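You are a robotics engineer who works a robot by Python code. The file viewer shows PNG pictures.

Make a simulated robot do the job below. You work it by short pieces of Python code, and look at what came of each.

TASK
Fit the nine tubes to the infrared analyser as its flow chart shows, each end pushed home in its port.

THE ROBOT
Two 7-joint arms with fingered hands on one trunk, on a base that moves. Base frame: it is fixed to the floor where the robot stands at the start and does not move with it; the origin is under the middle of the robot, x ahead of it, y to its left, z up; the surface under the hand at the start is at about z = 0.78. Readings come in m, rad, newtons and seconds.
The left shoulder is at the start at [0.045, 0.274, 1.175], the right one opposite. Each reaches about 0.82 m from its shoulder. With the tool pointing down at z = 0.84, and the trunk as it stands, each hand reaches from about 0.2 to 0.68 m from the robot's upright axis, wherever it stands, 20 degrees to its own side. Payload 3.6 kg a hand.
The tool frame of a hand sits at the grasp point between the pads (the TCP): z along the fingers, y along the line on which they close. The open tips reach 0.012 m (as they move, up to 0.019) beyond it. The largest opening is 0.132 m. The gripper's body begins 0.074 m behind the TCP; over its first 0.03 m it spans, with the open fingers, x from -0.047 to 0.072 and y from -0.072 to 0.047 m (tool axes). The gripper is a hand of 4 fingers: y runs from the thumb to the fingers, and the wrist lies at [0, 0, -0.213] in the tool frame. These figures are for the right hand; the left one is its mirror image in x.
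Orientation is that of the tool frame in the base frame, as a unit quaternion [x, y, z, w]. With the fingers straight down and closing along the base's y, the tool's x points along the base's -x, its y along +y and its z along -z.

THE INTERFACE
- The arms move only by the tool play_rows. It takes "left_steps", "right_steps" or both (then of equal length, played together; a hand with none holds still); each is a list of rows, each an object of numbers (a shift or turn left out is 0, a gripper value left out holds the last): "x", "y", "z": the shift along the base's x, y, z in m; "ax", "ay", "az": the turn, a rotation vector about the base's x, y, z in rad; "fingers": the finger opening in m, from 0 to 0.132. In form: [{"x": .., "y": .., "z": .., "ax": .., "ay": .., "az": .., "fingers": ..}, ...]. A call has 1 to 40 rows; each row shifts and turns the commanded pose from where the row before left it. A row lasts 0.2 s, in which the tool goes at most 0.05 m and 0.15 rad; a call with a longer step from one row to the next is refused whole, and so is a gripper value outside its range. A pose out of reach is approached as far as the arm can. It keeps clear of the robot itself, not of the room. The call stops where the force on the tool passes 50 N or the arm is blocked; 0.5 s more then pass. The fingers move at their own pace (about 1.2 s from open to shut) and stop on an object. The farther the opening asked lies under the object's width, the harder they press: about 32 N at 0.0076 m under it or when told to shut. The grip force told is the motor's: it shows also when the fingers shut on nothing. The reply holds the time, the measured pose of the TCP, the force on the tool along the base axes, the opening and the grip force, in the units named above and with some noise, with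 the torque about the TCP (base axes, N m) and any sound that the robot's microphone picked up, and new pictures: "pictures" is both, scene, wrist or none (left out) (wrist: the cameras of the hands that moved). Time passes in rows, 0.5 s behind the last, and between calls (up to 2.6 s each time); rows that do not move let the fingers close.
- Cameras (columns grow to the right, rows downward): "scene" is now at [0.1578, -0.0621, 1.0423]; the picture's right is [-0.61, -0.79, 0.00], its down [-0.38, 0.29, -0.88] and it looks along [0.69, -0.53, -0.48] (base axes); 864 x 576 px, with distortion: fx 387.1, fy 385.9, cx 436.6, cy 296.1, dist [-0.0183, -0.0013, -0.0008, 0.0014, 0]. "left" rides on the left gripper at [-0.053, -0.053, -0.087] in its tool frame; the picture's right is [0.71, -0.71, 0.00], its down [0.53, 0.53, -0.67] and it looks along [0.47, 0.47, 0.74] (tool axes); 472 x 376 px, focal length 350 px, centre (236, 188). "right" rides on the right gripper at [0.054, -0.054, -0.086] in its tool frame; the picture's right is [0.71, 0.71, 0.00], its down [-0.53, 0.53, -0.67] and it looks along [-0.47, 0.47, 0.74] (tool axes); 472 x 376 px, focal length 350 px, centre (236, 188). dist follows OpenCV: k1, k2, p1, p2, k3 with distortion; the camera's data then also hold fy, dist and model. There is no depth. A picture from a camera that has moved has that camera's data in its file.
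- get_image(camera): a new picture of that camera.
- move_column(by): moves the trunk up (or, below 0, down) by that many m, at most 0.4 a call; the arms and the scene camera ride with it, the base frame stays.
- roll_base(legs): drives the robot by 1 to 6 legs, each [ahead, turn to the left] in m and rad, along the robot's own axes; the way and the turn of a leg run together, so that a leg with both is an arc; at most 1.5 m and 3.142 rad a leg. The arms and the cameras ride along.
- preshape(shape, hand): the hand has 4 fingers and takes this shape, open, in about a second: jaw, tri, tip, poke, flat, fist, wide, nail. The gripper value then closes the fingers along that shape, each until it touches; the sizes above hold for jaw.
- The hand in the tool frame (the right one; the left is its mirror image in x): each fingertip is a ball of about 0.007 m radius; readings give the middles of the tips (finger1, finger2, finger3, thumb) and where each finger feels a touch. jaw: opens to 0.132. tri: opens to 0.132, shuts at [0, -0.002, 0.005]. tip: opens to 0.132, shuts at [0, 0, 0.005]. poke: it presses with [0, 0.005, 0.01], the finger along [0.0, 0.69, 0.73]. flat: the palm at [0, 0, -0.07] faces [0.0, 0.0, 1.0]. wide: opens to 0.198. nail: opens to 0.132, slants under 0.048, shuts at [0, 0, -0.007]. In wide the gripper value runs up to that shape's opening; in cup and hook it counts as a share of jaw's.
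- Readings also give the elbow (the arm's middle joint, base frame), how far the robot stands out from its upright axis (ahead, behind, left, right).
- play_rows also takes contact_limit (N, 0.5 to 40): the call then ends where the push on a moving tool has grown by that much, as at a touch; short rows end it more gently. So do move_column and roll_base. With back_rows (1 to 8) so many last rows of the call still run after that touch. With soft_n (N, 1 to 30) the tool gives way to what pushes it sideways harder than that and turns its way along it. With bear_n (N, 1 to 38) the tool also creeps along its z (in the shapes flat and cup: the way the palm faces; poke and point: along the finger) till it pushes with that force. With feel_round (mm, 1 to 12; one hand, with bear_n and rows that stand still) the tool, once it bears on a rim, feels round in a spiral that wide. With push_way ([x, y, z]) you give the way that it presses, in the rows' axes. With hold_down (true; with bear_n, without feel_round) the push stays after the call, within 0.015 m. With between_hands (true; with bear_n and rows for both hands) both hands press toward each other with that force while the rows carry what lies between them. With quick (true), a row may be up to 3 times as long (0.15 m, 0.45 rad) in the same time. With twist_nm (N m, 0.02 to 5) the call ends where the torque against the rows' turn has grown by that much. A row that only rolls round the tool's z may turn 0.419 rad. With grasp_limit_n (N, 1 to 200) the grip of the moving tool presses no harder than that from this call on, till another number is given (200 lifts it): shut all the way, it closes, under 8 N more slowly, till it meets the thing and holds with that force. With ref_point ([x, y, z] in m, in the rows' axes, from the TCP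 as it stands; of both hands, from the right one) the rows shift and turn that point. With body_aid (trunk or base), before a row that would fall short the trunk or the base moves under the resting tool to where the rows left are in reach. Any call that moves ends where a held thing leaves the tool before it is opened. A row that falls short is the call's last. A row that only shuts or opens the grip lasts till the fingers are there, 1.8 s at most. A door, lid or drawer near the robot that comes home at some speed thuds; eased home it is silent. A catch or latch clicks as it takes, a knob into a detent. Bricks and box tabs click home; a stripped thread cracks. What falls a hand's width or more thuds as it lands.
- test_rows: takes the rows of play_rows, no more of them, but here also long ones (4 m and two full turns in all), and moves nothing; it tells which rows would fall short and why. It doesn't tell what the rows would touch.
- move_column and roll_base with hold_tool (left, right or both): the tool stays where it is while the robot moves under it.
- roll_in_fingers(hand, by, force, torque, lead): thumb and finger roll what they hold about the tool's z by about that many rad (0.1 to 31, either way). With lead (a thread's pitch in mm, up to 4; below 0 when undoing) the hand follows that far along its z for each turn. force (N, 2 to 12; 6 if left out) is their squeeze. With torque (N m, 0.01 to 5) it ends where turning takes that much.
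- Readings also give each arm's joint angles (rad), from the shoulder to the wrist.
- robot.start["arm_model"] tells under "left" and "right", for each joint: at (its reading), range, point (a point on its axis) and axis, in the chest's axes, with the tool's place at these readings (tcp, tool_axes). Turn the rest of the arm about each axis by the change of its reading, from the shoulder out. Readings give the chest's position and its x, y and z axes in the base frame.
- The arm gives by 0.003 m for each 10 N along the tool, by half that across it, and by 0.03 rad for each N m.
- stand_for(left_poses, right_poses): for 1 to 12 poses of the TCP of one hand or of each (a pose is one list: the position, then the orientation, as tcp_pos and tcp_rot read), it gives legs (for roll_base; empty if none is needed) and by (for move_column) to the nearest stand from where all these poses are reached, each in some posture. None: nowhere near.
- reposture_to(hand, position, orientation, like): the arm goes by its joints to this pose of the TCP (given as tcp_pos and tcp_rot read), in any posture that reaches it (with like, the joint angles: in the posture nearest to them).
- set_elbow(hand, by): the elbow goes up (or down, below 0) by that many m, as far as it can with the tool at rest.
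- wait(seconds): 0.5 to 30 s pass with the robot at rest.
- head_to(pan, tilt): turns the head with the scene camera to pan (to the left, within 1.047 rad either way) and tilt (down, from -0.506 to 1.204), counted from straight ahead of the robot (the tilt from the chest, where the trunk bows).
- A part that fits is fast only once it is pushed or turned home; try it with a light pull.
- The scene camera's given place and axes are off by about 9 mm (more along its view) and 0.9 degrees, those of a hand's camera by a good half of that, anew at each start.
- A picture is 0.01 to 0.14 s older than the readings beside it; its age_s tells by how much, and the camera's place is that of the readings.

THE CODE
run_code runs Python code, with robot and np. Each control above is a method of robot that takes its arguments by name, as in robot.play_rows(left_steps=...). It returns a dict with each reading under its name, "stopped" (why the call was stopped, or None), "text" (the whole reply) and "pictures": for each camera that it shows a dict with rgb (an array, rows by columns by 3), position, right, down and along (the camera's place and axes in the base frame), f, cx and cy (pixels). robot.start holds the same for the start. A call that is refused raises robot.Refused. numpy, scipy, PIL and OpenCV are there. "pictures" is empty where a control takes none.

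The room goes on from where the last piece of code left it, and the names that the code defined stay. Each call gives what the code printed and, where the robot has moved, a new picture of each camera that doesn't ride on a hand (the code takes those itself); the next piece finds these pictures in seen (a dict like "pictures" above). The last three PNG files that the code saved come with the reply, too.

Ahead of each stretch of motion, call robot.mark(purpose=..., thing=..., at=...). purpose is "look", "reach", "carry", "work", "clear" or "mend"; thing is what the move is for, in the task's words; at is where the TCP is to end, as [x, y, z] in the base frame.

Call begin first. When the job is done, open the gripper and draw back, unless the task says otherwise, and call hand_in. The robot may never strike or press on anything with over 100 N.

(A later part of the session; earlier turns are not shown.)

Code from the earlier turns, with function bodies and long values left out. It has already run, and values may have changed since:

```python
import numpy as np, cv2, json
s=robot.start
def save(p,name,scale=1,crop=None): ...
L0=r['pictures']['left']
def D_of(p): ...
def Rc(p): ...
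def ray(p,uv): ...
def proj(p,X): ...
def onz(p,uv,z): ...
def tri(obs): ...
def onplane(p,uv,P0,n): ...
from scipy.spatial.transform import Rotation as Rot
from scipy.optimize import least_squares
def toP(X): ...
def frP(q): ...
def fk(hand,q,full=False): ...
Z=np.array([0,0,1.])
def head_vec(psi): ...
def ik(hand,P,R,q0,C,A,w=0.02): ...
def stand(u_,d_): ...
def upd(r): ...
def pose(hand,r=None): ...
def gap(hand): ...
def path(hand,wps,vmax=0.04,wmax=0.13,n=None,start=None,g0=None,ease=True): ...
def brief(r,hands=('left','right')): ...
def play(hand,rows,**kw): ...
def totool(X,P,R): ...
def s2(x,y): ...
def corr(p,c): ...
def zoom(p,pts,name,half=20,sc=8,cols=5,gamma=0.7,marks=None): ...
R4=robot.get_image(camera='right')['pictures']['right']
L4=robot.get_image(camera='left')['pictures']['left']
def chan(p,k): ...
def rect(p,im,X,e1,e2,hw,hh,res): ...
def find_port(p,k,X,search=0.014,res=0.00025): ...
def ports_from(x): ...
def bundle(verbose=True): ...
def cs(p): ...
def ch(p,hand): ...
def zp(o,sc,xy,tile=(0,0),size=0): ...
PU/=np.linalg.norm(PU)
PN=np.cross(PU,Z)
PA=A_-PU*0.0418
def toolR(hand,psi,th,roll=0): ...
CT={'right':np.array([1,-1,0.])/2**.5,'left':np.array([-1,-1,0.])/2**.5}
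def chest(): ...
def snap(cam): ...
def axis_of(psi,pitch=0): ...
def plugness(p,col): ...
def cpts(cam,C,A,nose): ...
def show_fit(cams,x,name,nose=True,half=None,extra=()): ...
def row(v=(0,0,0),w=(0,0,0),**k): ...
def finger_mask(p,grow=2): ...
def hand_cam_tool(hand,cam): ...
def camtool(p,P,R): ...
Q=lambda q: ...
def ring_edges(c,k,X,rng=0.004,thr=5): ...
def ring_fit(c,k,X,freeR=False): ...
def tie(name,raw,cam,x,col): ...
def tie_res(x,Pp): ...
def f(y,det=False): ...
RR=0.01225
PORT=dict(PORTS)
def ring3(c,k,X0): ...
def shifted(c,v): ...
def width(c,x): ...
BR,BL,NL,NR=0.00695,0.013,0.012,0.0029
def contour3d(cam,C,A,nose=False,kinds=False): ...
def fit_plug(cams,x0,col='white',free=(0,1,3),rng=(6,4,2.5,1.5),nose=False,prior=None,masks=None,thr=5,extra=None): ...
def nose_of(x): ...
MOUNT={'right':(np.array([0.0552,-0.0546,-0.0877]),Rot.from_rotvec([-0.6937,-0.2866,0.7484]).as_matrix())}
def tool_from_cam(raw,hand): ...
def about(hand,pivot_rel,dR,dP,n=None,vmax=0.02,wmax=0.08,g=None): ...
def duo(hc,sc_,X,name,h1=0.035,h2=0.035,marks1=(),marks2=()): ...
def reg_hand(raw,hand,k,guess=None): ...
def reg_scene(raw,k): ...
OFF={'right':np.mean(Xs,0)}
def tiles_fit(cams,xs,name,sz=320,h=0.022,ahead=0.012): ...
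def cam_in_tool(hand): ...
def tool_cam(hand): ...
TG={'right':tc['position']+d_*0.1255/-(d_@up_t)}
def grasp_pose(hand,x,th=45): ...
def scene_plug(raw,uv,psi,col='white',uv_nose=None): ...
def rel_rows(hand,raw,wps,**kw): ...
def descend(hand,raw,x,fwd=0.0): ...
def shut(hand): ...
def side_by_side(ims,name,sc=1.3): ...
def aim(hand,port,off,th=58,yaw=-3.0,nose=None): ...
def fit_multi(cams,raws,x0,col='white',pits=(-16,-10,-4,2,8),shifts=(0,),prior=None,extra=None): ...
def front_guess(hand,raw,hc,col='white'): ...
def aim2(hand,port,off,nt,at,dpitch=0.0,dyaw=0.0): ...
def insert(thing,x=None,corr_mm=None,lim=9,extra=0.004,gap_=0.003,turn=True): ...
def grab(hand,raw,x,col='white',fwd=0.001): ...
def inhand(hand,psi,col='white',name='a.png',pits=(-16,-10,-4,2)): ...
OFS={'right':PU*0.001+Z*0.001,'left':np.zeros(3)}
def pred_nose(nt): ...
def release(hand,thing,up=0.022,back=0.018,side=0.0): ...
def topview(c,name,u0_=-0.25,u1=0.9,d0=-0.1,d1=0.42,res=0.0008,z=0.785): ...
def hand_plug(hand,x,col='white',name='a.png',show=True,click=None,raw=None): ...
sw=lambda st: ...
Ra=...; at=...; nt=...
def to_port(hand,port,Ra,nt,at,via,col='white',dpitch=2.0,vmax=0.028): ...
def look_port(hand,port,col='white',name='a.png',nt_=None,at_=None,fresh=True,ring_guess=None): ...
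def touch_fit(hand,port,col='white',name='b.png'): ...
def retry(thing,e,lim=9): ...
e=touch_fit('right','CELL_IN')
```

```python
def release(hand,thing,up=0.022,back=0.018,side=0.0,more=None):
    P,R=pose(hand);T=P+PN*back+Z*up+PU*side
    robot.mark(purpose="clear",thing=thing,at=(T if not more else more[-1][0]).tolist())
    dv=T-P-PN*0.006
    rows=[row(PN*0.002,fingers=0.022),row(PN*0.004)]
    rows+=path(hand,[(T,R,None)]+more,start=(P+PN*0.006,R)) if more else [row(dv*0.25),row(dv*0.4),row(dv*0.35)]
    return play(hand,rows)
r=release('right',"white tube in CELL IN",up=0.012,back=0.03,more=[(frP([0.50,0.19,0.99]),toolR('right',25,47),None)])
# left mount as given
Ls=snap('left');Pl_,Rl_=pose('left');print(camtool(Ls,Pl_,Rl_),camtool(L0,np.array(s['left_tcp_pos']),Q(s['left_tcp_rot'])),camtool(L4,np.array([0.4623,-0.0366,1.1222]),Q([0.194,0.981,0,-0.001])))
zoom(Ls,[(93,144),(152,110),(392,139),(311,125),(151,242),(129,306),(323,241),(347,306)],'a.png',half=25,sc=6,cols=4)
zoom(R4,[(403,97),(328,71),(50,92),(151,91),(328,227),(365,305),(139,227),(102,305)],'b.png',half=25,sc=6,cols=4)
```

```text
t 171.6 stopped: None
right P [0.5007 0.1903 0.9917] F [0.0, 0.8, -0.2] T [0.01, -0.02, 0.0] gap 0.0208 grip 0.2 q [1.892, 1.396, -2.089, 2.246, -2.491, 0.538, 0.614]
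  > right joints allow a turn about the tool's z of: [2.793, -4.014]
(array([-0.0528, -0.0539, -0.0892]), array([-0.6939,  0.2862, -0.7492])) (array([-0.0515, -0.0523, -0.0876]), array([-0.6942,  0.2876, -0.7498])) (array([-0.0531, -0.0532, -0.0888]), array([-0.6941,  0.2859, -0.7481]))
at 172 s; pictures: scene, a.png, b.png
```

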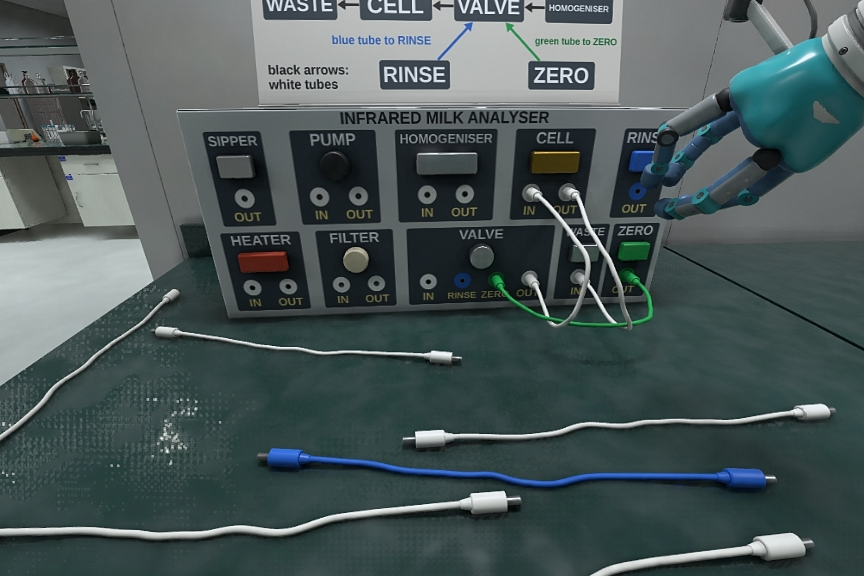

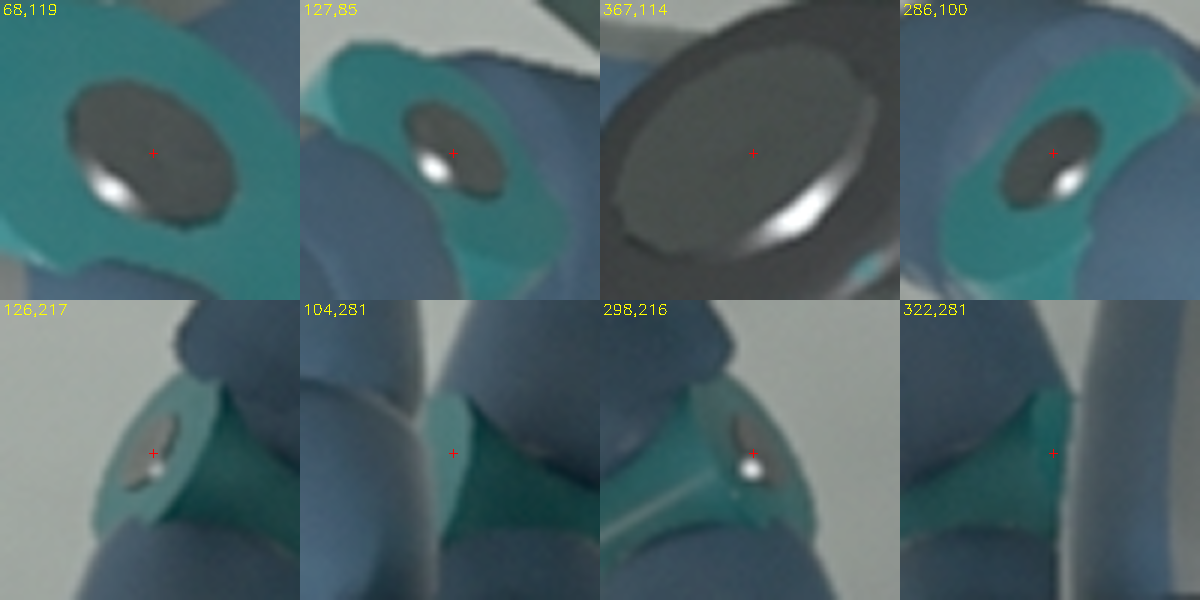

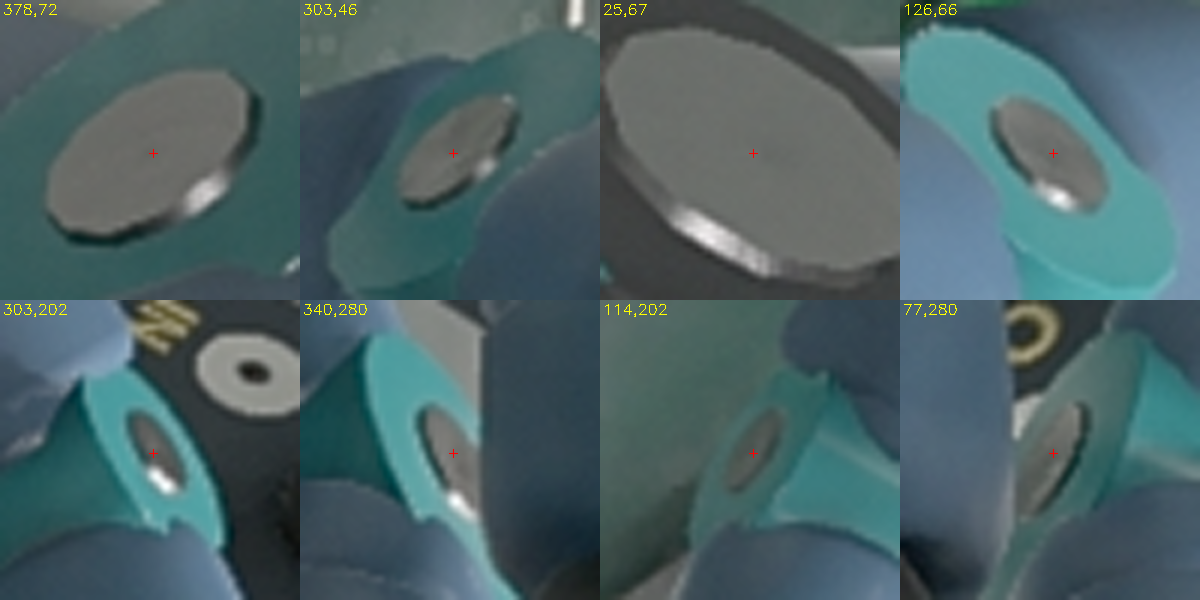

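```python
MOUNT['left']=(np.array([-0.0527,-0.0533,-0.0887]),Rot.from_rotvec([-0.6941,0.2865,-0.749]).as_matrix())
tc=tool_cam('right')
obsR={'f1k1':(403,97.5),'f1k2':(329,70.8),'Tk1':(51,92.5),'Tk2':(150.6,91.2),'f2k2':(328.6,226.6),'f3k2':(139,226.7),'f2t':(289,194),'f3t':(178,194)}
obsL={'f1k1':(92.7,144.2),'f1k2':(152.5,109.6),'Tk1':(391,139),'Tk2':(310.8,126),'f2k2':(151,242),'f3k2':(323,241),'f2t':(186,212),'f3t':(289,212)}
planes={'f1':(np.array([0,1.,0]),-1),'T':(np.array([1.,0,0]),1),'f2':(np.array([1.,0,0]),1),'f3':(np.array([0,1.,0]),-1)}
def ptsR(w1,w2):
    out={}
    for k,uv in obsR.items():
        nm=k[:-2] if k[-2]=='k' else k[:-1];nn,sg=planes[nm];w=0 if k[-1]=='t' else (w1 if k[-1]=='1' else w2)
        out[k]=onplane(tc,uv,nn*sg*w,nn)
    return out
def f(y):
    CC['left']=y[:6];tl=tool_cam('left');Pp=ptsR(y[6],y[7])
    return np.r_[np.concatenate([(proj(tl,Pp[k]*[-1,1,1])-obsL[k])/(3 if k[-1]=='t' else 1.5) for k in obsL]),y[:3]/0.007,y[3:6]/0.009,(y[6]-0.0095)/0.001,(y[7]-0.0085)/0.001]
o=least_squares(f,np.r_[np.zeros(6),0.009,0.008],x_scale=1e-3);print(o.x,o.fun.round(1));CC['left']=o.x[:6].copy()
print(ptsR(*o.x[6:]))
TG['left']=TG['right']*[-1,1,1];print(proj(tool_cam('left'),TG['left']),tool_cam('left')['position'],tc['position'])
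OFF['left']=OFF['right'].copy()
S=snap('scene');xs_=scene_plug(S,(440,357),-100,uv_nose=(462,360))
Pg,Rg=grasp_pose('left',xs_)
rows=path('left',[(frP([0.14,0.2,0.95]),toolR('left',-80,35),None),(Pg+Z*0.04,Rg,None)]);rows[1]['fingers']=0.022
t=robot.test_rows(left_steps=rows+[row(-Z*0.04)]);print(len(rows),t['text'])
```

```text
[-0.0015  0.0008 -0.0095  0.0056 -0.0007  0.0048  0.0092  0.0087] [ 0.2  0.2 -0.1 -0.3 -0.   0.2 -0.2  0.2 -0.7 -0.4  0.8  0.4  0.  -0.7 -0.  -0.7 -0.2  0.1 -1.4  0.6 -0.1  0.5 -0.3  0.2]
{'f1k1': array([ 0.0501, -0.0092, -0.0397]), 'f1k2': array([ 0.0413, -0.0087, -0.0141]), 'Tk1': array([ 0.0092, -0.0504, -0.0388]), 'Tk2': array([ 0.0087, -0.0351, -0.0157]), 'f2k2': array([ 0.0087,  0.0389, -0.0114]), 'f3k2': array([-0.0345, -0.0087, -0.0144]), 'f2t': array([-0.    ,  0.0311,  0.0058]), 'f3t': array([-0.0283,  0.    ,  0.0035])}
[236.6161 138.466 ] [-0.0579 -0.0563 -0.0963] [ 0.05   -0.0479 -0.0926]
scene plug [   0.3011    0.129     0.7865 -104.459     0.    ] {'n': [48], 'med': 0.33, 'score': 934}
15 left hand would fall short: row 16 (row 16: the arm is stretched; short by 0.026 m and 0.0 rad; the last pose is in reach with the trunk moved by -0.15 m; with body_aid the robot looks for a place from which the rows are in reach)
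left fingertips at the last pose, as now bent (base frame): [[0.553, -0.456, 0.808], [0.569, -0.434, 0.781], [0.539, -0.411, 0.781], [0.522, -0.433, 0.808]]
at 172 s; pictures: scene
```

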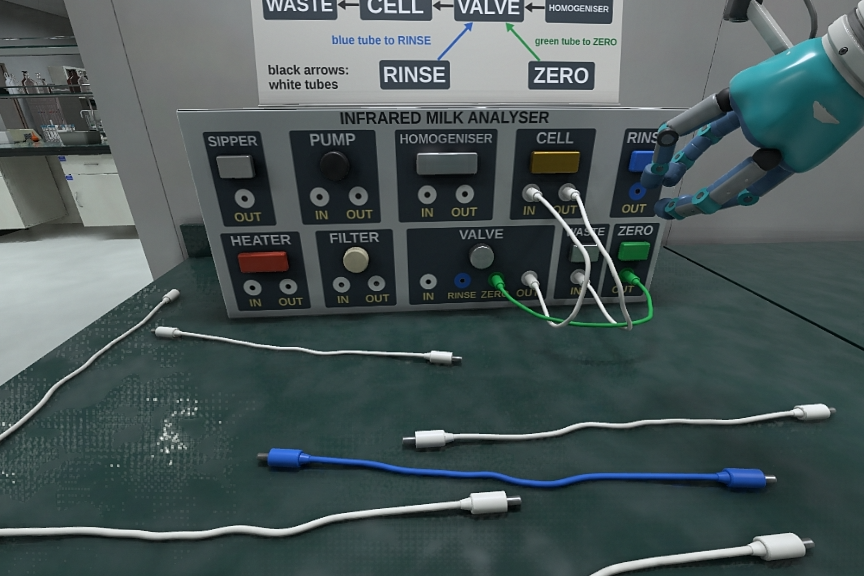

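```python
def hover(hand,xs_,via,thing,col='white',dxy=(0.002,0.001),h=0.035,fingers=None):
    x=xs_+[dxy[0],dxy[1],0,0,0];Pg,Rg=grasp_pose(hand,x)
    rows=path(hand,[(frP(p),toolR(hand,ps,th),None) for p,ps,th in via]+[(Pg+Z*h,Rg,None)])
    if fingers: rows[1]['fingers']=fingers
    t=robot.test_rows(**{hand+'_steps':rows+[row(-Z*(h+0.001))]})['text'];print(len(rows),t.split('\n')[0])
    if not t.startswith('every'): return None,None
    robot.mark(purpose="reach",thing=thing,at=Pg.tolist())
    play(hand,rows)
    return hand_plug(hand,x,col=col)
xs_=scene_plug(S,(430,439),92,uv_nose=(402,441))
xh,RH=hover('right',xs_,[([0.35,0.245,0.89],75,45)],"white tube for HOMOGENISER to VALVE")
```

```text
scene plug [ 0.2796  0.2578  0.7865 90.9726  0.    ] {'n': [51], 'med': 0.13, 'score': 1083}
11 every row is in reach
t 174.4 stopped: None
right P [0.2972 0.2575 0.8313] F [-0.4, 0.0, -1.1] T [-0.02, -0.02, 0.02] gap 0.0208 grip 0.0 q [1.717, 0.641, -2.269, 1.716, -2.494, -0.284, 0.021]
  > right joints allow a turn about the tool's z of: [3.316, -3.316]
hand plug [ 0.2809  0.2593  0.788  89.9886  0.    ] {'n': [47], 'med': 0.23, 'score': 844}
at 174 s; pictures: scene, a.png
```

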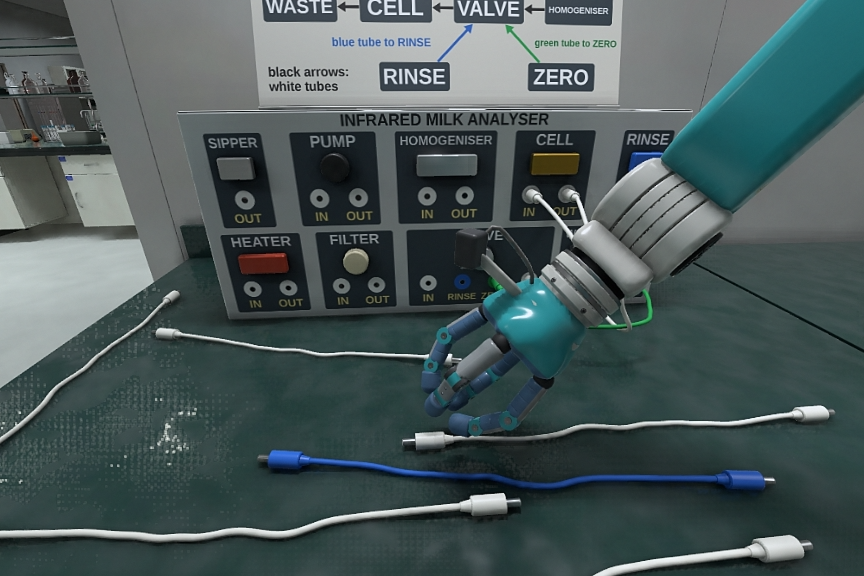

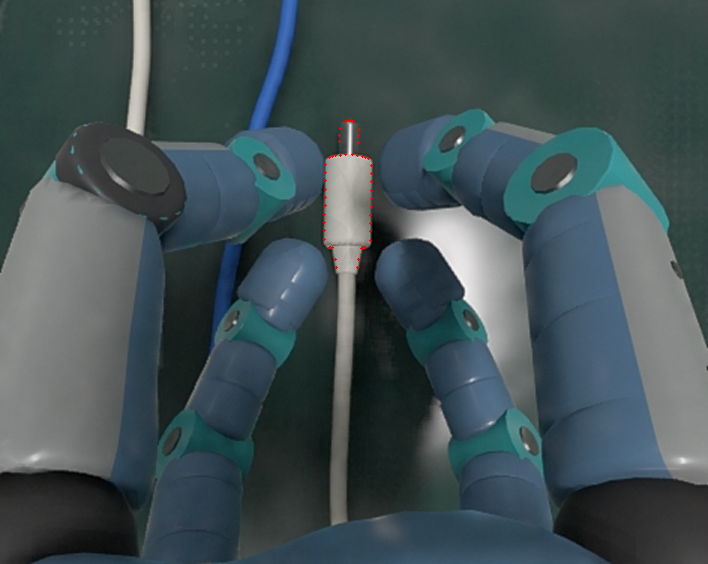

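```python
def pick_and_bring(hand,RH,xh,xs_,port,lift,via,col='white',thing='',fwd=0.0015,dpitch=2.0):
    global Ra,nt,at
    if xs_ is not None: OFS[hand]=frP(xh[:3])-frP(xs_[:3])
    r=grab(hand,RH,xh,col,fwd=fwd)
    if not r: return
    robot.mark(purpose="carry",thing=thing,at=(PORT[port]+PN*0.035+Z*0.01).tolist())
    P,R=pose(hand);A=head_vec(xh[3])
    rows=path(hand,[(P+Z*0.02-A*0.003,R,None)]+[(frP(p),toolR(hand,ps,th),None) for p,ps,th in lift],vmax=0.026)
    t=robot.test_rows(**{hand+'_steps':rows})['text']
    if not t.startswith('every'): print(t);return
    r=play(hand,rows);print(r[hand+'_fingertips'])
    Ra,nt,at=inhand(hand,lift[-1][1],col,name='c.png',pits=(-14,-8,-2))
    up=(CT[hand]-np.array([0,0,1.]))/2**.5;ph=(nt-at*0.045)@up;rp=np.degrees(np.arcsin(at@up))
    if not(-0.0125<ph<-0.006 and -16<rp<3): print('CHECK GRIP');return
    to_port(hand,port,Ra,nt,at,via,col,dpitch=dpitch)
pick_and_bring('right',RH,xh,xs_,'VAL_IN',[([0.305,0.205,0.875],85,47)],[([0.30,0.12,0.875],35,49)],thing="white tube to VALVE IN")
```

```text
t 176.8 stopped: stopped in row 9 (right hand): the force on the tool changed by as much as was asked; the commanded pose now lies on the row's line, as far along as the tool got
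right P [0.2961 0.2587 0.8   ] F [1.2, 0.1, 0.4] T [-0.05, -0.03, -0.02] gap 0.0213 grip 0.1 q [1.62, 0.621, -2.234, 1.67, -2.489, -0.246, -0.035]
  > right_touch: [-, [-0.0043, 0.0227, 0.0084], [-0.0214, 0.004, 0.0092], -]
  > right joints allow a turn about the tool's z of: [3.491, -3.142]
  > stopped in row 9 (right hand): the force on the tool changed by as much as was asked; the commanded pose now lies on the row's line, as far along as the tool got
at touch [235.7 118.7] 90.3 {'n': [39], 'med': 0.18, 'score': 721} 0.9128
t 178.7 stopped: None
right P [0.2977 0.2574 0.7998] F [1.5, -1.2, 4.8] T [-0.02, -0.01, -0.02] gap 0.0 grip 9.4 q [1.618, 0.627, -2.234, 1.669, -2.489, -0.246, -0.038]
  > right_touch: [-, [-0.0031, 0.0071, 0.0107], [-0.0076, 0.0035, 0.0082], -]
  > right joints allow a turn about the tool's z of: [3.491, -3.142]
[[0.0065, -0.0008, 0.0076], [-0.0007, 0.0096, 0.0053], [-0.0101, 0.0003, 0.0048], [-0.0003, -0.0035, 0.0044]]
t 180.4 stopped: None
right P [0.3048 0.2076 0.8738] F [0.1, -0.5, -0.6] T [0.01, -0.04, 0.01] gap 0.0 grip 20.9 q [1.819, 0.654, -2.323, 1.642, -2.429, -0.377, 0.108]
  > right_touch: [-, [-0.0026, 0.0075, 0.0106], [-0.0081, 0.0026, 0.0106], -]
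  > right joints allow a turn about the tool's z of: [3.142, -3.316]
[[0.0056, -0.0005, 0.0073], [-0.0007, 0.0096, 0.0053], [-0.0101, 0.0003, 0.0048], [0.0003, -0.0003, 0.0025]]
1261 [ 0.2844  0.2064  0.8589 89.9929 -0.0742] [33, 41] 0.32 0
1085 [ 0.2842  0.2065  0.8588 89.9593 -3.246 ] [33, 35] 0.37 0
889 [ 0.2844  0.2064  0.8593 90.1263 -6.5487] [28, 28] 0.27 0
nose [ 0.0131 -0.0181  0.0408] axis [ 0.4241 -0.5427  0.725 ] pinch height -0.0119 rel pitch -1.7
[-4.8148 48.6925] [0.2961 0.0549 0.8404]
15 every row is in reach
t 188.3 stopped: None
right P [0.2955 0.0536 0.8419] F [0.1, 0.1, -0.9] T [-0.01, 0.02, 0.0] gap 0.0 grip 21.1 q [1.304, 0.3, -1.482, 1.223, -2.679, 1.166, 0.834]
  > right_touch: [-, [-0.0017, 0.0048, 0.009], [-0.0068, 0.0022, 0.0085], -]
  > right joints allow a turn about the tool's z of: [2.269, -3.491]
[[0.0056, -0.0005, 0.0073], [0.0006, 0.0079, 0.0036], [-0.0092, -0.0003, 0.0055], [0.0003, -0.0003, 0.0025]]
ring [ 2.1 -1.8 -0.2] (49, 0.04)
633 [6.8 5.6] [33] 0.22 nose-port mm [-5.5  7.7  2.5]
629 [6.7 3.5] [33] 0.32 nose-port mm [-5.5  7.3  0.9]
456 [ 1.1 -1.4] [31] 0.27 nose-port mm [-3.   6.2 -2.9]
predicted [-0.1  8.7 -0.1]
at 188 s; pictures: scene, b.png, c.png, a.png
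```

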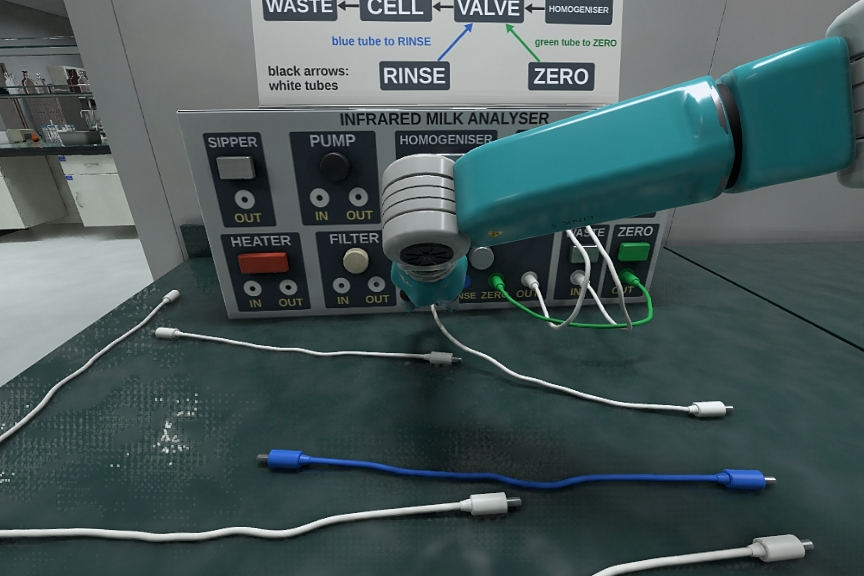

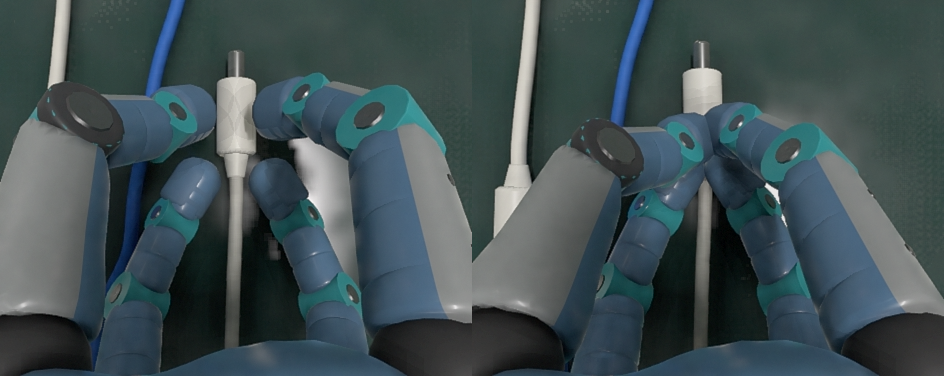

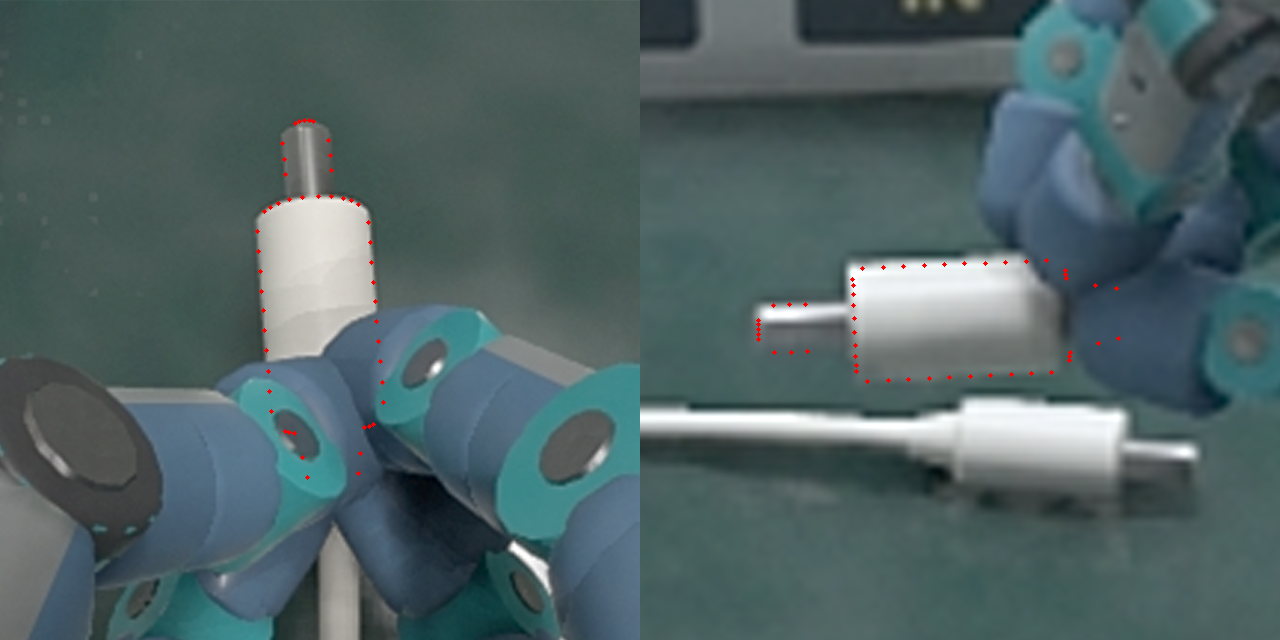

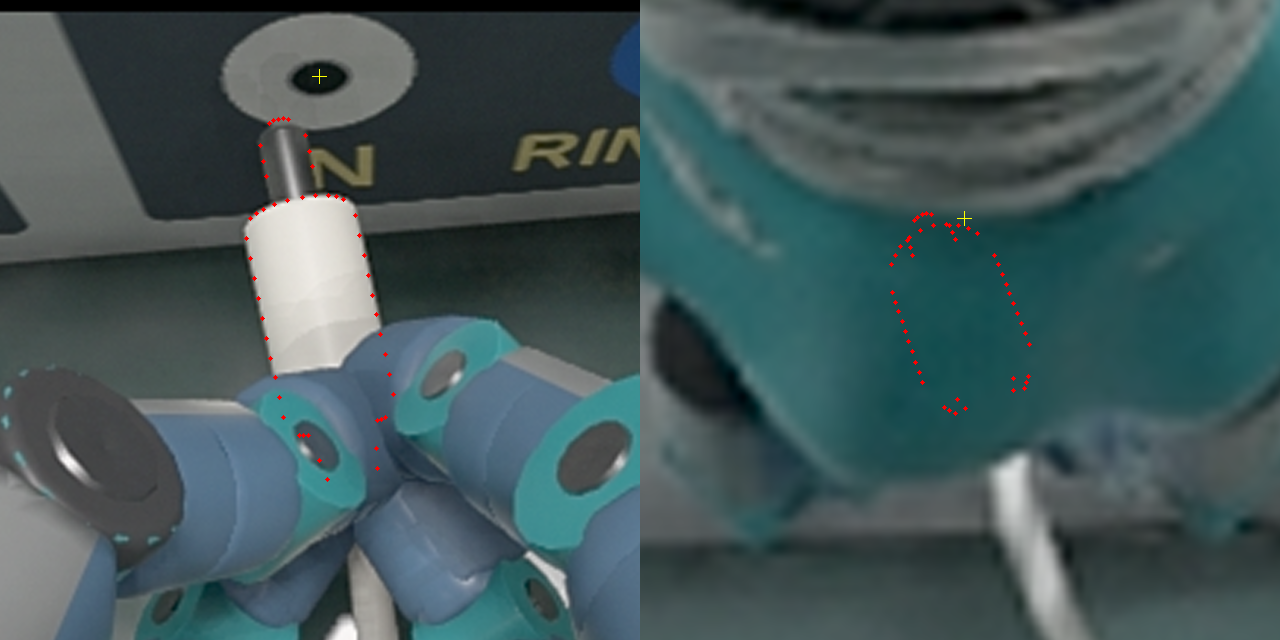

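```python
r=insert("white tube into VALVE IN",np.r_[LP['x'][:3],6.8,1.0],corr_mm=[-5.5,7.2,-0.3])
```

```text
t 190.7 stopped: stopped in row 9 (right hand): the force on the tool changed by as much as was asked; the commanded pose now lies on the row's line, as far along as the tool got
right P [0.2943 0.0443 0.8421] F [-2.8, 0.3, 0.2] T [0.02, -0.01, 0.02] gap 0.0 grip 30.1 q [1.349, 0.22, -1.51, 1.084, -2.597, 1.197, 0.883]
  > right_touch: [-, [-0.0023, 0.0054, 0.009], [-0.0069, 0.0029, 0.0089], -]
  > right joints allow a turn about the tool's z of: [2.269, -4.189]
  > stopped in row 9 (right hand): the force on the tool changed by as much as was asked; the commanded pose now lies on the row's line, as far along as the tool got
[[0.0056, -0.0005, 0.0073], [0.0006, 0.0079, 0.0036], [-0.0092, -0.0003, 0.0055], [0.0003, -0.0003, 0.0025]]
nose moved to (if fixed in hand) mm [-1.4 -0.7 -1.8]
at 191 s; pictures: scene, a.png
```

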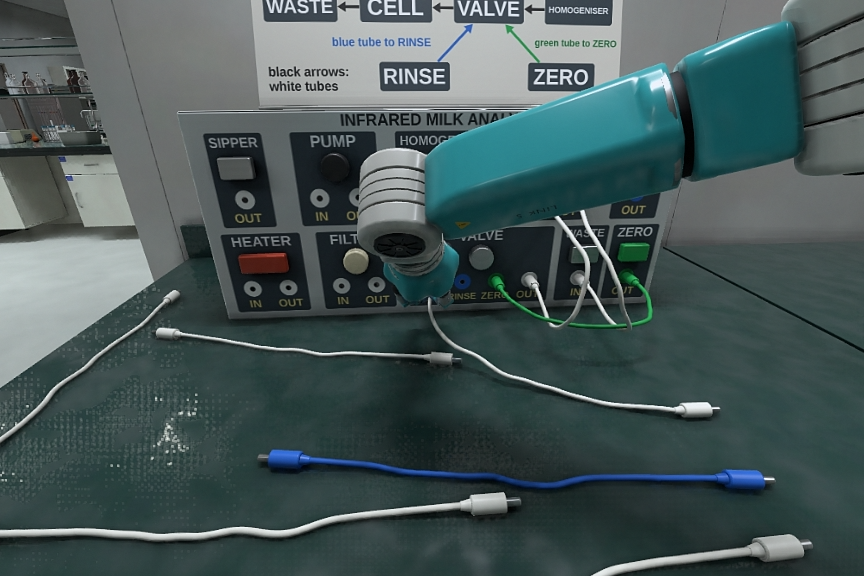

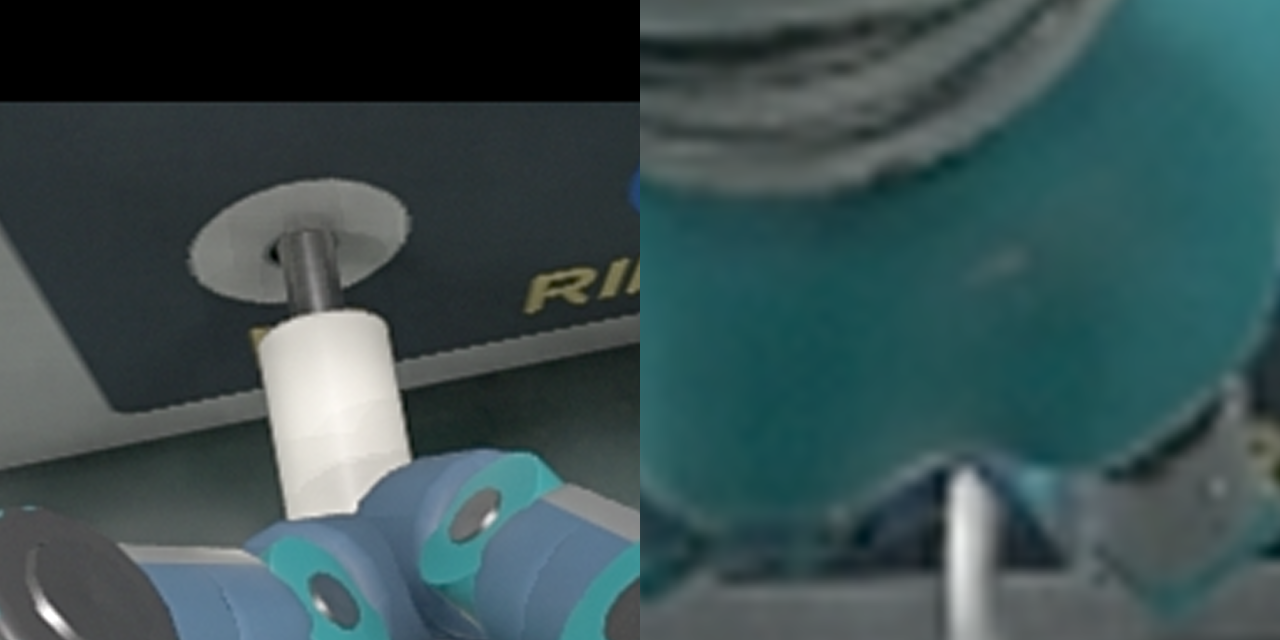

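```python
def touch_view(hand,port,name='a.png'):
    raw=snap(hand);hc=ch(raw,hand);off=LP['off']
    X,inf=ring3(hc,port,PORT[port]+off);print(inf,None if X is None else (toP(PA+X-PORT[port]-off)*1e3).round(1))
    if X is not None and inf[0]>=20:
        d=ray(hc,proj(hc,X));t=(PORT[port]+off-hc['position'])@d;t2=(X-hc['position'])@d;off=hc['position']+d*(0.6*t+0.4*t2)-PORT[port]
    h=shifted(hc,-off);LP.update(raw=raw,h=h,off=off)
    im=(255*(raw['rgb']/255.)**0.7).astype(np.uint8);res=0.00005
    pa=rect(h,im,PORT[port]-Z*0.004,PU,-Z,0.014,0.017,res).copy();cx,cy=280,260
    cv2.circle(pa,(cx,cy),int(0.0033/res),(255,0,0),1);cv2.circle(pa,(cx,cy),int(RR/res),(255,0,0),1)
    for k in range(-6,7):
        cv2.line(pa,(cx+k*20,0),(cx+k*20,12 if k else 30),(255,255,0));cv2.line(pa,(0,cy+k*20),(12 if k else 30,cy+k*20),(255,255,0))
    m=proj(h,PORT[port]);sc=11;M=np.array([[sc,0,340-m[0]*sc],[0,sc,250-m[1]*sc]]);t=cv2.warpAffine(im,M,(680,pa.shape[0]),flags=cv2.INTER_CUBIC)
    cv2.drawMarker(t,(340,250),(255,0,0),0,10)
    save(np.hstack([pa,t]),name)
touch_view('right','VAL_IN')
```

```text
(55, 0.04) [-0.5  0.5 -1.3]
at 191 s; pictures: a.png
```

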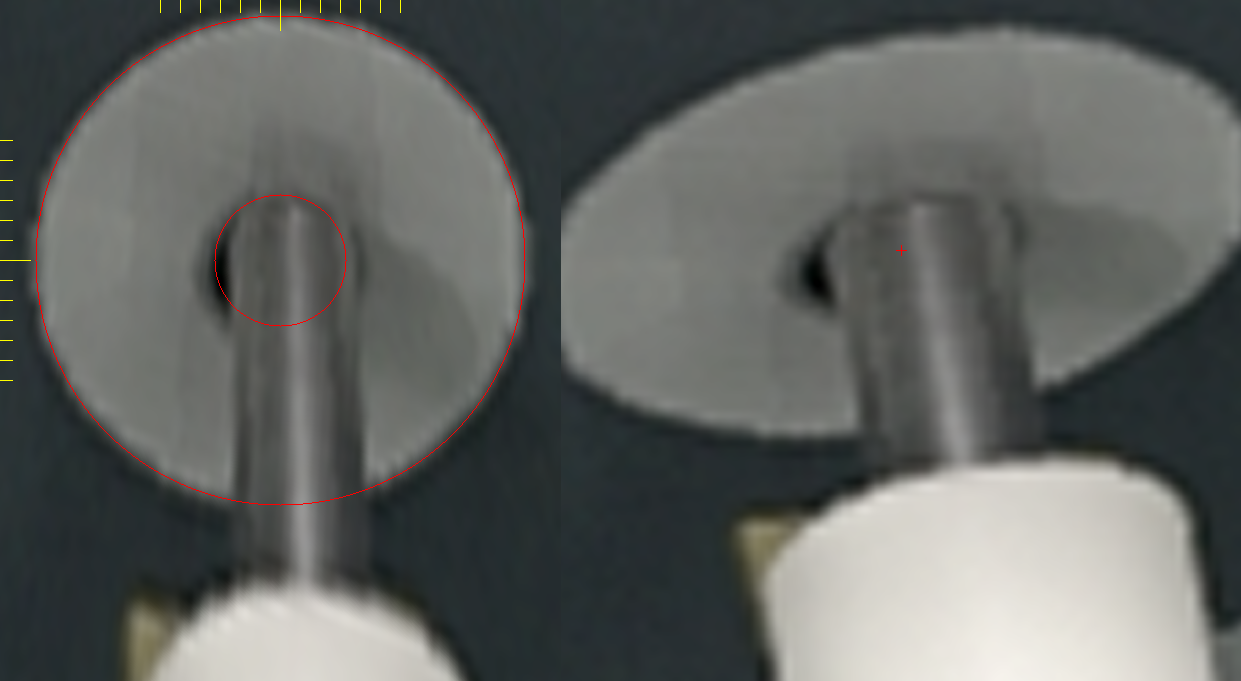

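```python
r=retry("white tube into VALVE IN",np.array([0.7,0,0.9]))
```

```text
t 193.4 stopped: stopped in row 10 (right hand): the force on the tool changed by as much as was asked; the commanded pose now lies on the row's line, as far along as the tool got
right P [0.2947 0.035  0.841 ] F [-4.0, 1.3, 0.0] T [-0.01, 0.01, 0.03] gap 0.0 grip 29.9 q [1.353, 0.195, -1.504, 1.009, -2.583, 1.159, 0.848]
  > right_touch: [-, [-0.002, 0.0058, 0.0086], [-0.0065, 0.0012, 0.0077], -]
  > right joints allow a turn about the tool's z of: [2.269, -4.189]
  > heard: snap
  > stopped in row 10 (right hand): the force on the tool changed by as much as was asked; the commanded pose now lies on the row's line, as far along as the tool got
tool moved mm [-0.6 -9.4 -0.5]
at 193 s; pictures: scene, a.png
```

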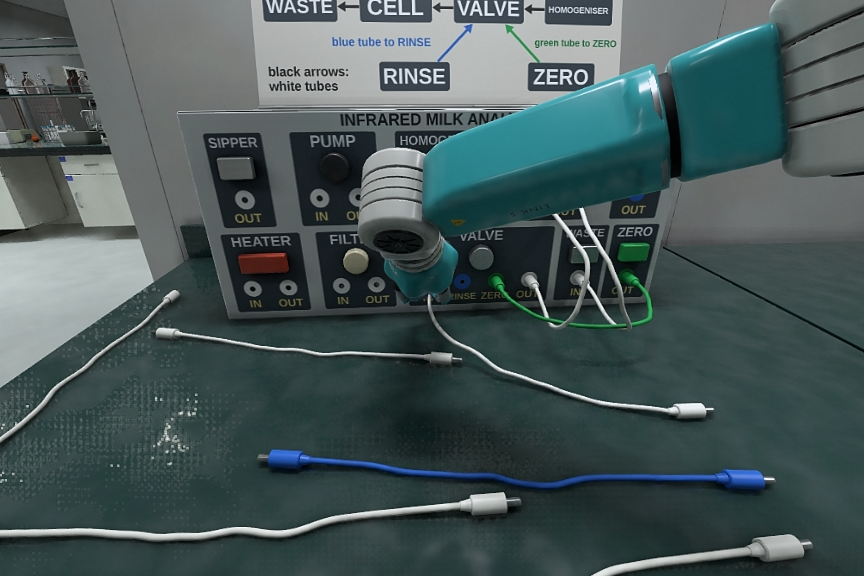

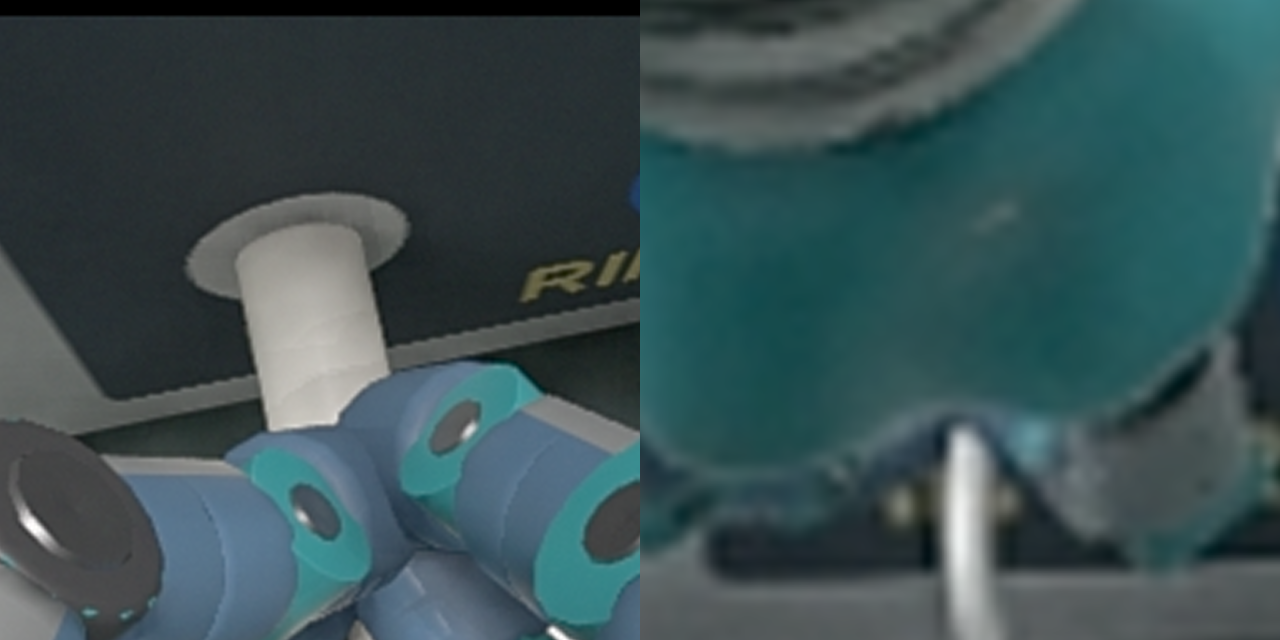

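```python
def blue_mask(p,grow=2):
    im=cv2.GaussianBlur(p['rgb'].astype(np.float32),(0,0),0.8);R_,G_,B_=im[...,0],im[...,1],im[...,2]
    m=((B_-R_)>0.30*B_)&((B_-G_)>0.10*B_)&((B_-R_)<0.62*B_)&((B_-G_)<0.40*B_)
    m=cv2.morphologyEx(m.astype(np.uint8),cv2.MORPH_OPEN,np.ones((7,7) if p['rgb'].shape[1]<500 else (4,4),np.uint8))
    return cv2.dilate(m,np.ones((2*grow+1,)*2,np.uint8))>0
r=release('right',"white tube in VALVE IN")
S=snap('scene');xs_=scene_plug(S,(745,480),-97,col='blue',uv_nose=(775,481))
xh,RH=hover('right',xs_,[([0.36,0.14,0.90],-25,47),([0.47,0.29,0.87],-80,45)],"blue tube",col='blue',dxy=(0,0.002))
```

```text
t 194.9 stopped: None
right P [0.2929 0.0518 0.8642] F [-0.6, 0.3, 0.1] T [-0.01, -0.05, 0.01] gap 0.0205 grip 0.1 q [1.379, 0.258, -1.491, 1.171, -2.576, 1.255, 0.885]
  > right joints allow a turn about the tool's z of: [2.269, -4.189]
scene plug [  0.528    0.3224   0.7865 -98.1906   0.    ] {'n': [51], 'med': 0.29, 'score': 914}
15 every row is in reach
t 200.0 stopped: None
right P [0.5138 0.3216 0.8312] F [-0.2, 0.5, 0.0] T [-0.01, -0.01, -0.01] gap 0.0205 grip 0.0 q [1.559, 0.576, -1.95, 1.805, -1.607, 1.681, 2.459]
  > right joints allow a turn about the tool's z of: [0.524, -5.411]
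hand plug [  0.5258   0.3244   0.788  -98.1029   0.    ] {'n': [50], 'med': 0.07, 'score': 923}
at 200 s; pictures: scene, a.png
```

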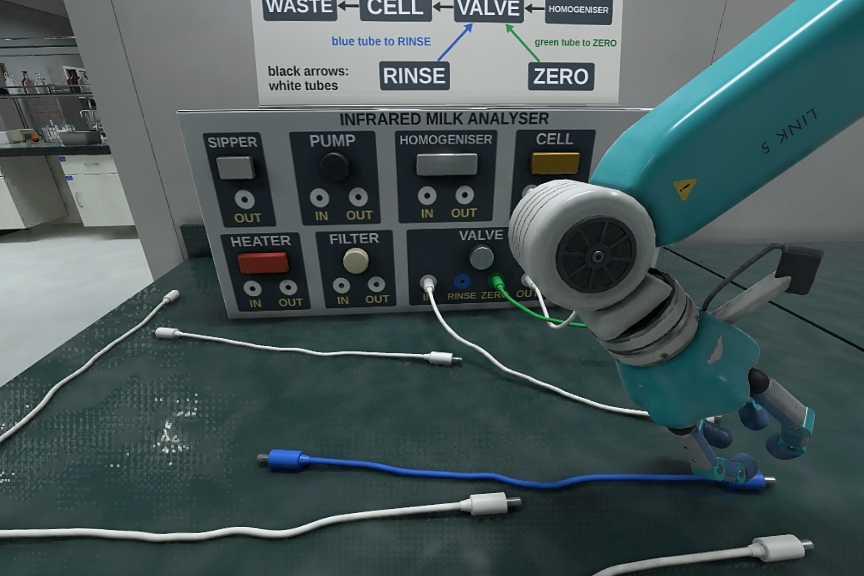

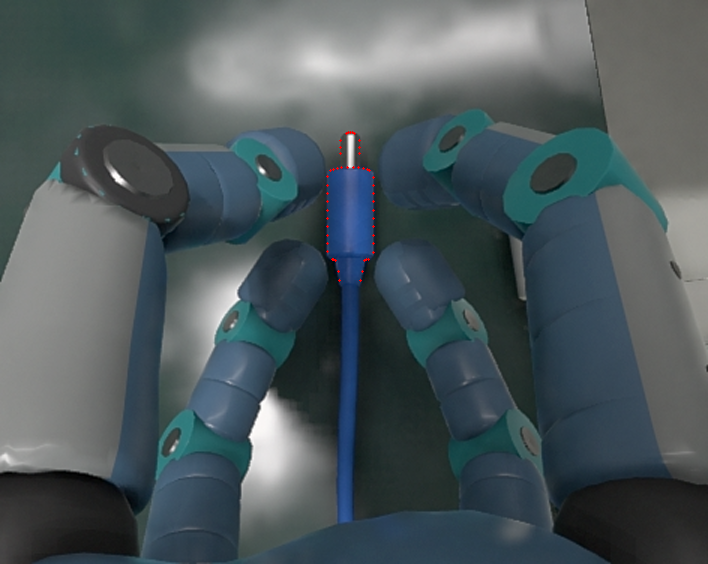

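```python
def fit_multi(cams,raws,x0,col='white',pits=(-16,-10,-4,2,8),shifts=(0,),prior=None,extra=None):
    out=[];mf=blue_mask if col=='blue' else finger_mask;masks=[mf(w,3 if w['rgb'].shape[1]<500 else 1) for w in raws]
    for pit in pits:
      for sh in shifts:
        A=axis_of(x0[3],x0[4]+pit);xi=np.r_[toP(frP(x0[:3])+A*(sh-BL)),x0[3],x0[4]+pit]
        x_,i=fit_plug(cams,xi,col=col,free=(0,1,2,3),nose=True,masks=masks,rng=(7,4,2),prior=prior,extra=extra)
        x_,i=fit_plug(cams,x_,col=col,free=(0,1,2,3,4),nose=True,masks=masks,rng=(1.5,1.2),prior=np.array([.02,.02,.02,30,3]),extra=extra)
        out.append((i['score'],x_,i))
    out.sort(key=lambda t:-t[0]);return out
pick_and_bring('right',RH,xh,xs_,'VAL_RINSE',[([0.485,0.29,0.88],-92,46),([0.44,0.24,0.925],-85,47)],[([0.37,0.15,0.90],-35,49)],col='blue',thing="blue tube to VALVE RINSE",fwd=0.002)
```

```text
t 202.2 stopped: stopped in row 8 (right hand): the force on the tool changed by as much as was asked; the commanded pose now lies on the row's line, as far along as the tool got
right P [0.5122 0.3205 0.7997] F [0.2, 0.6, 1.6] T [0.0, -0.03, 0.0] gap 0.0205 grip 0.0 q [1.497, 0.524, -1.972, 1.726, -1.651, 1.649, 2.452]
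  > right_touch: [-, [-0.0046, 0.022, 0.0092], [-0.0213, 0.0039, 0.009], -]
  > right joints allow a turn about the tool's z of: [0.524, -5.411]
  > stopped in row 8 (right hand): the force on the tool changed by as much as was asked; the commanded pose now lies on the row's line, as far along as the tool got
at touch [233.3 120.3] -98.1 {'n': [51], 'med': 0.22, 'score': 886} 0.9135
t 204.5 stopped: None
right P [0.5105 0.3214 0.7998] F [0.4, 1.2, 3.3] T [0.03, 0.01, -0.03] gap 0.0 grip 10.4 q [1.497, 0.522, -1.972, 1.726, -1.649, 1.651, 2.452]
  > right_touch: [-, [-0.0031, 0.0066, 0.0111], [-0.009, 0.0029, 0.0093], -]
  > right joints allow a turn about the tool's z of: [0.524, -5.411]
[[0.0076, -0.0004, 0.0079], [0.0002, 0.0093, 0.0047], [-0.0099, -0.0003, 0.0045], [0.0001, -0.0046, 0.0046]]
t 206.8 stopped: None
right P [0.4397 0.2383 0.9236] F [0.3, 0.3, -1.4] T [-0.01, -0.02, -0.02] gap 0.0 grip 20.9 q [1.834, 0.403, -1.951, 1.569, -1.482, 1.724, 2.112]
  > right_touch: [-, [-0.0027, 0.0054, 0.0086], [-0.0083, 0.003, 0.0085], -]
  > right joints allow a turn about the tool's z of: [0.873, -5.061]
[[0.006, 0.0005, 0.0074], [-0.0003, 0.0082, 0.0056], [-0.0102, 0.0008, 0.0044], [-0.0011, -0.0012, 0.0031]]
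1247 [  0.4631   0.2322   0.9103 -79.9313  -4.5246] [33, 28] 0.16 0
1231 [  0.463    0.2323   0.9105 -79.9295  -5.2941] [33, 28] 0.17 0
953 [  0.4632   0.2322   0.9108 -79.9357 -12.5245] [28, 23] 0.25 0
nose [ 0.0119 -0.0172  0.0421] axis [ 0.3714 -0.5022  0.7809] pinch height -0.0101 rel pitch -6.6
[-5.3092 53.6626] [0.3456 0.0558 0.8385]
14 every row is in reach
t 210.4 stopped: None
right P [0.3451 0.0576 0.8376] F [-0.8, -0.3, -0.7] T [0.03, 0.02, -0.01] gap 0.0 grip 20.9 q [1.717, 0.281, -2.236, 1.381, -2.484, 0.906, 1.499]
  > right_touch: [-, [-0.0017, 0.0065, 0.0087], [-0.0067, 0.0027, 0.0096], -]
  > right joints allow a turn about the tool's z of: [2.094, -4.712]
[[0.006, 0.0005, 0.0074], [0.0006, 0.0072, 0.0034], [-0.0097, 0.0002, 0.0045], [-0.0011, -0.0012, 0.0031]]
ring [ 1.6 -0.5 -0.6] (41, 0.02)
589 [1.1 5.4] [33] 0.19 nose-port mm [-1.3 11.3  0.9]
503 [0.1 4.4] [31] 0.27 nose-port mm [-1.  11.1  0.1]
457 [7.8 4.8] [32] 0.28 nose-port mm [-3.9 11.4  0.4]
predicted [-0.5 11.8 -2.1]
at 210 s; pictures: scene, b.png, c.png, a.png
```

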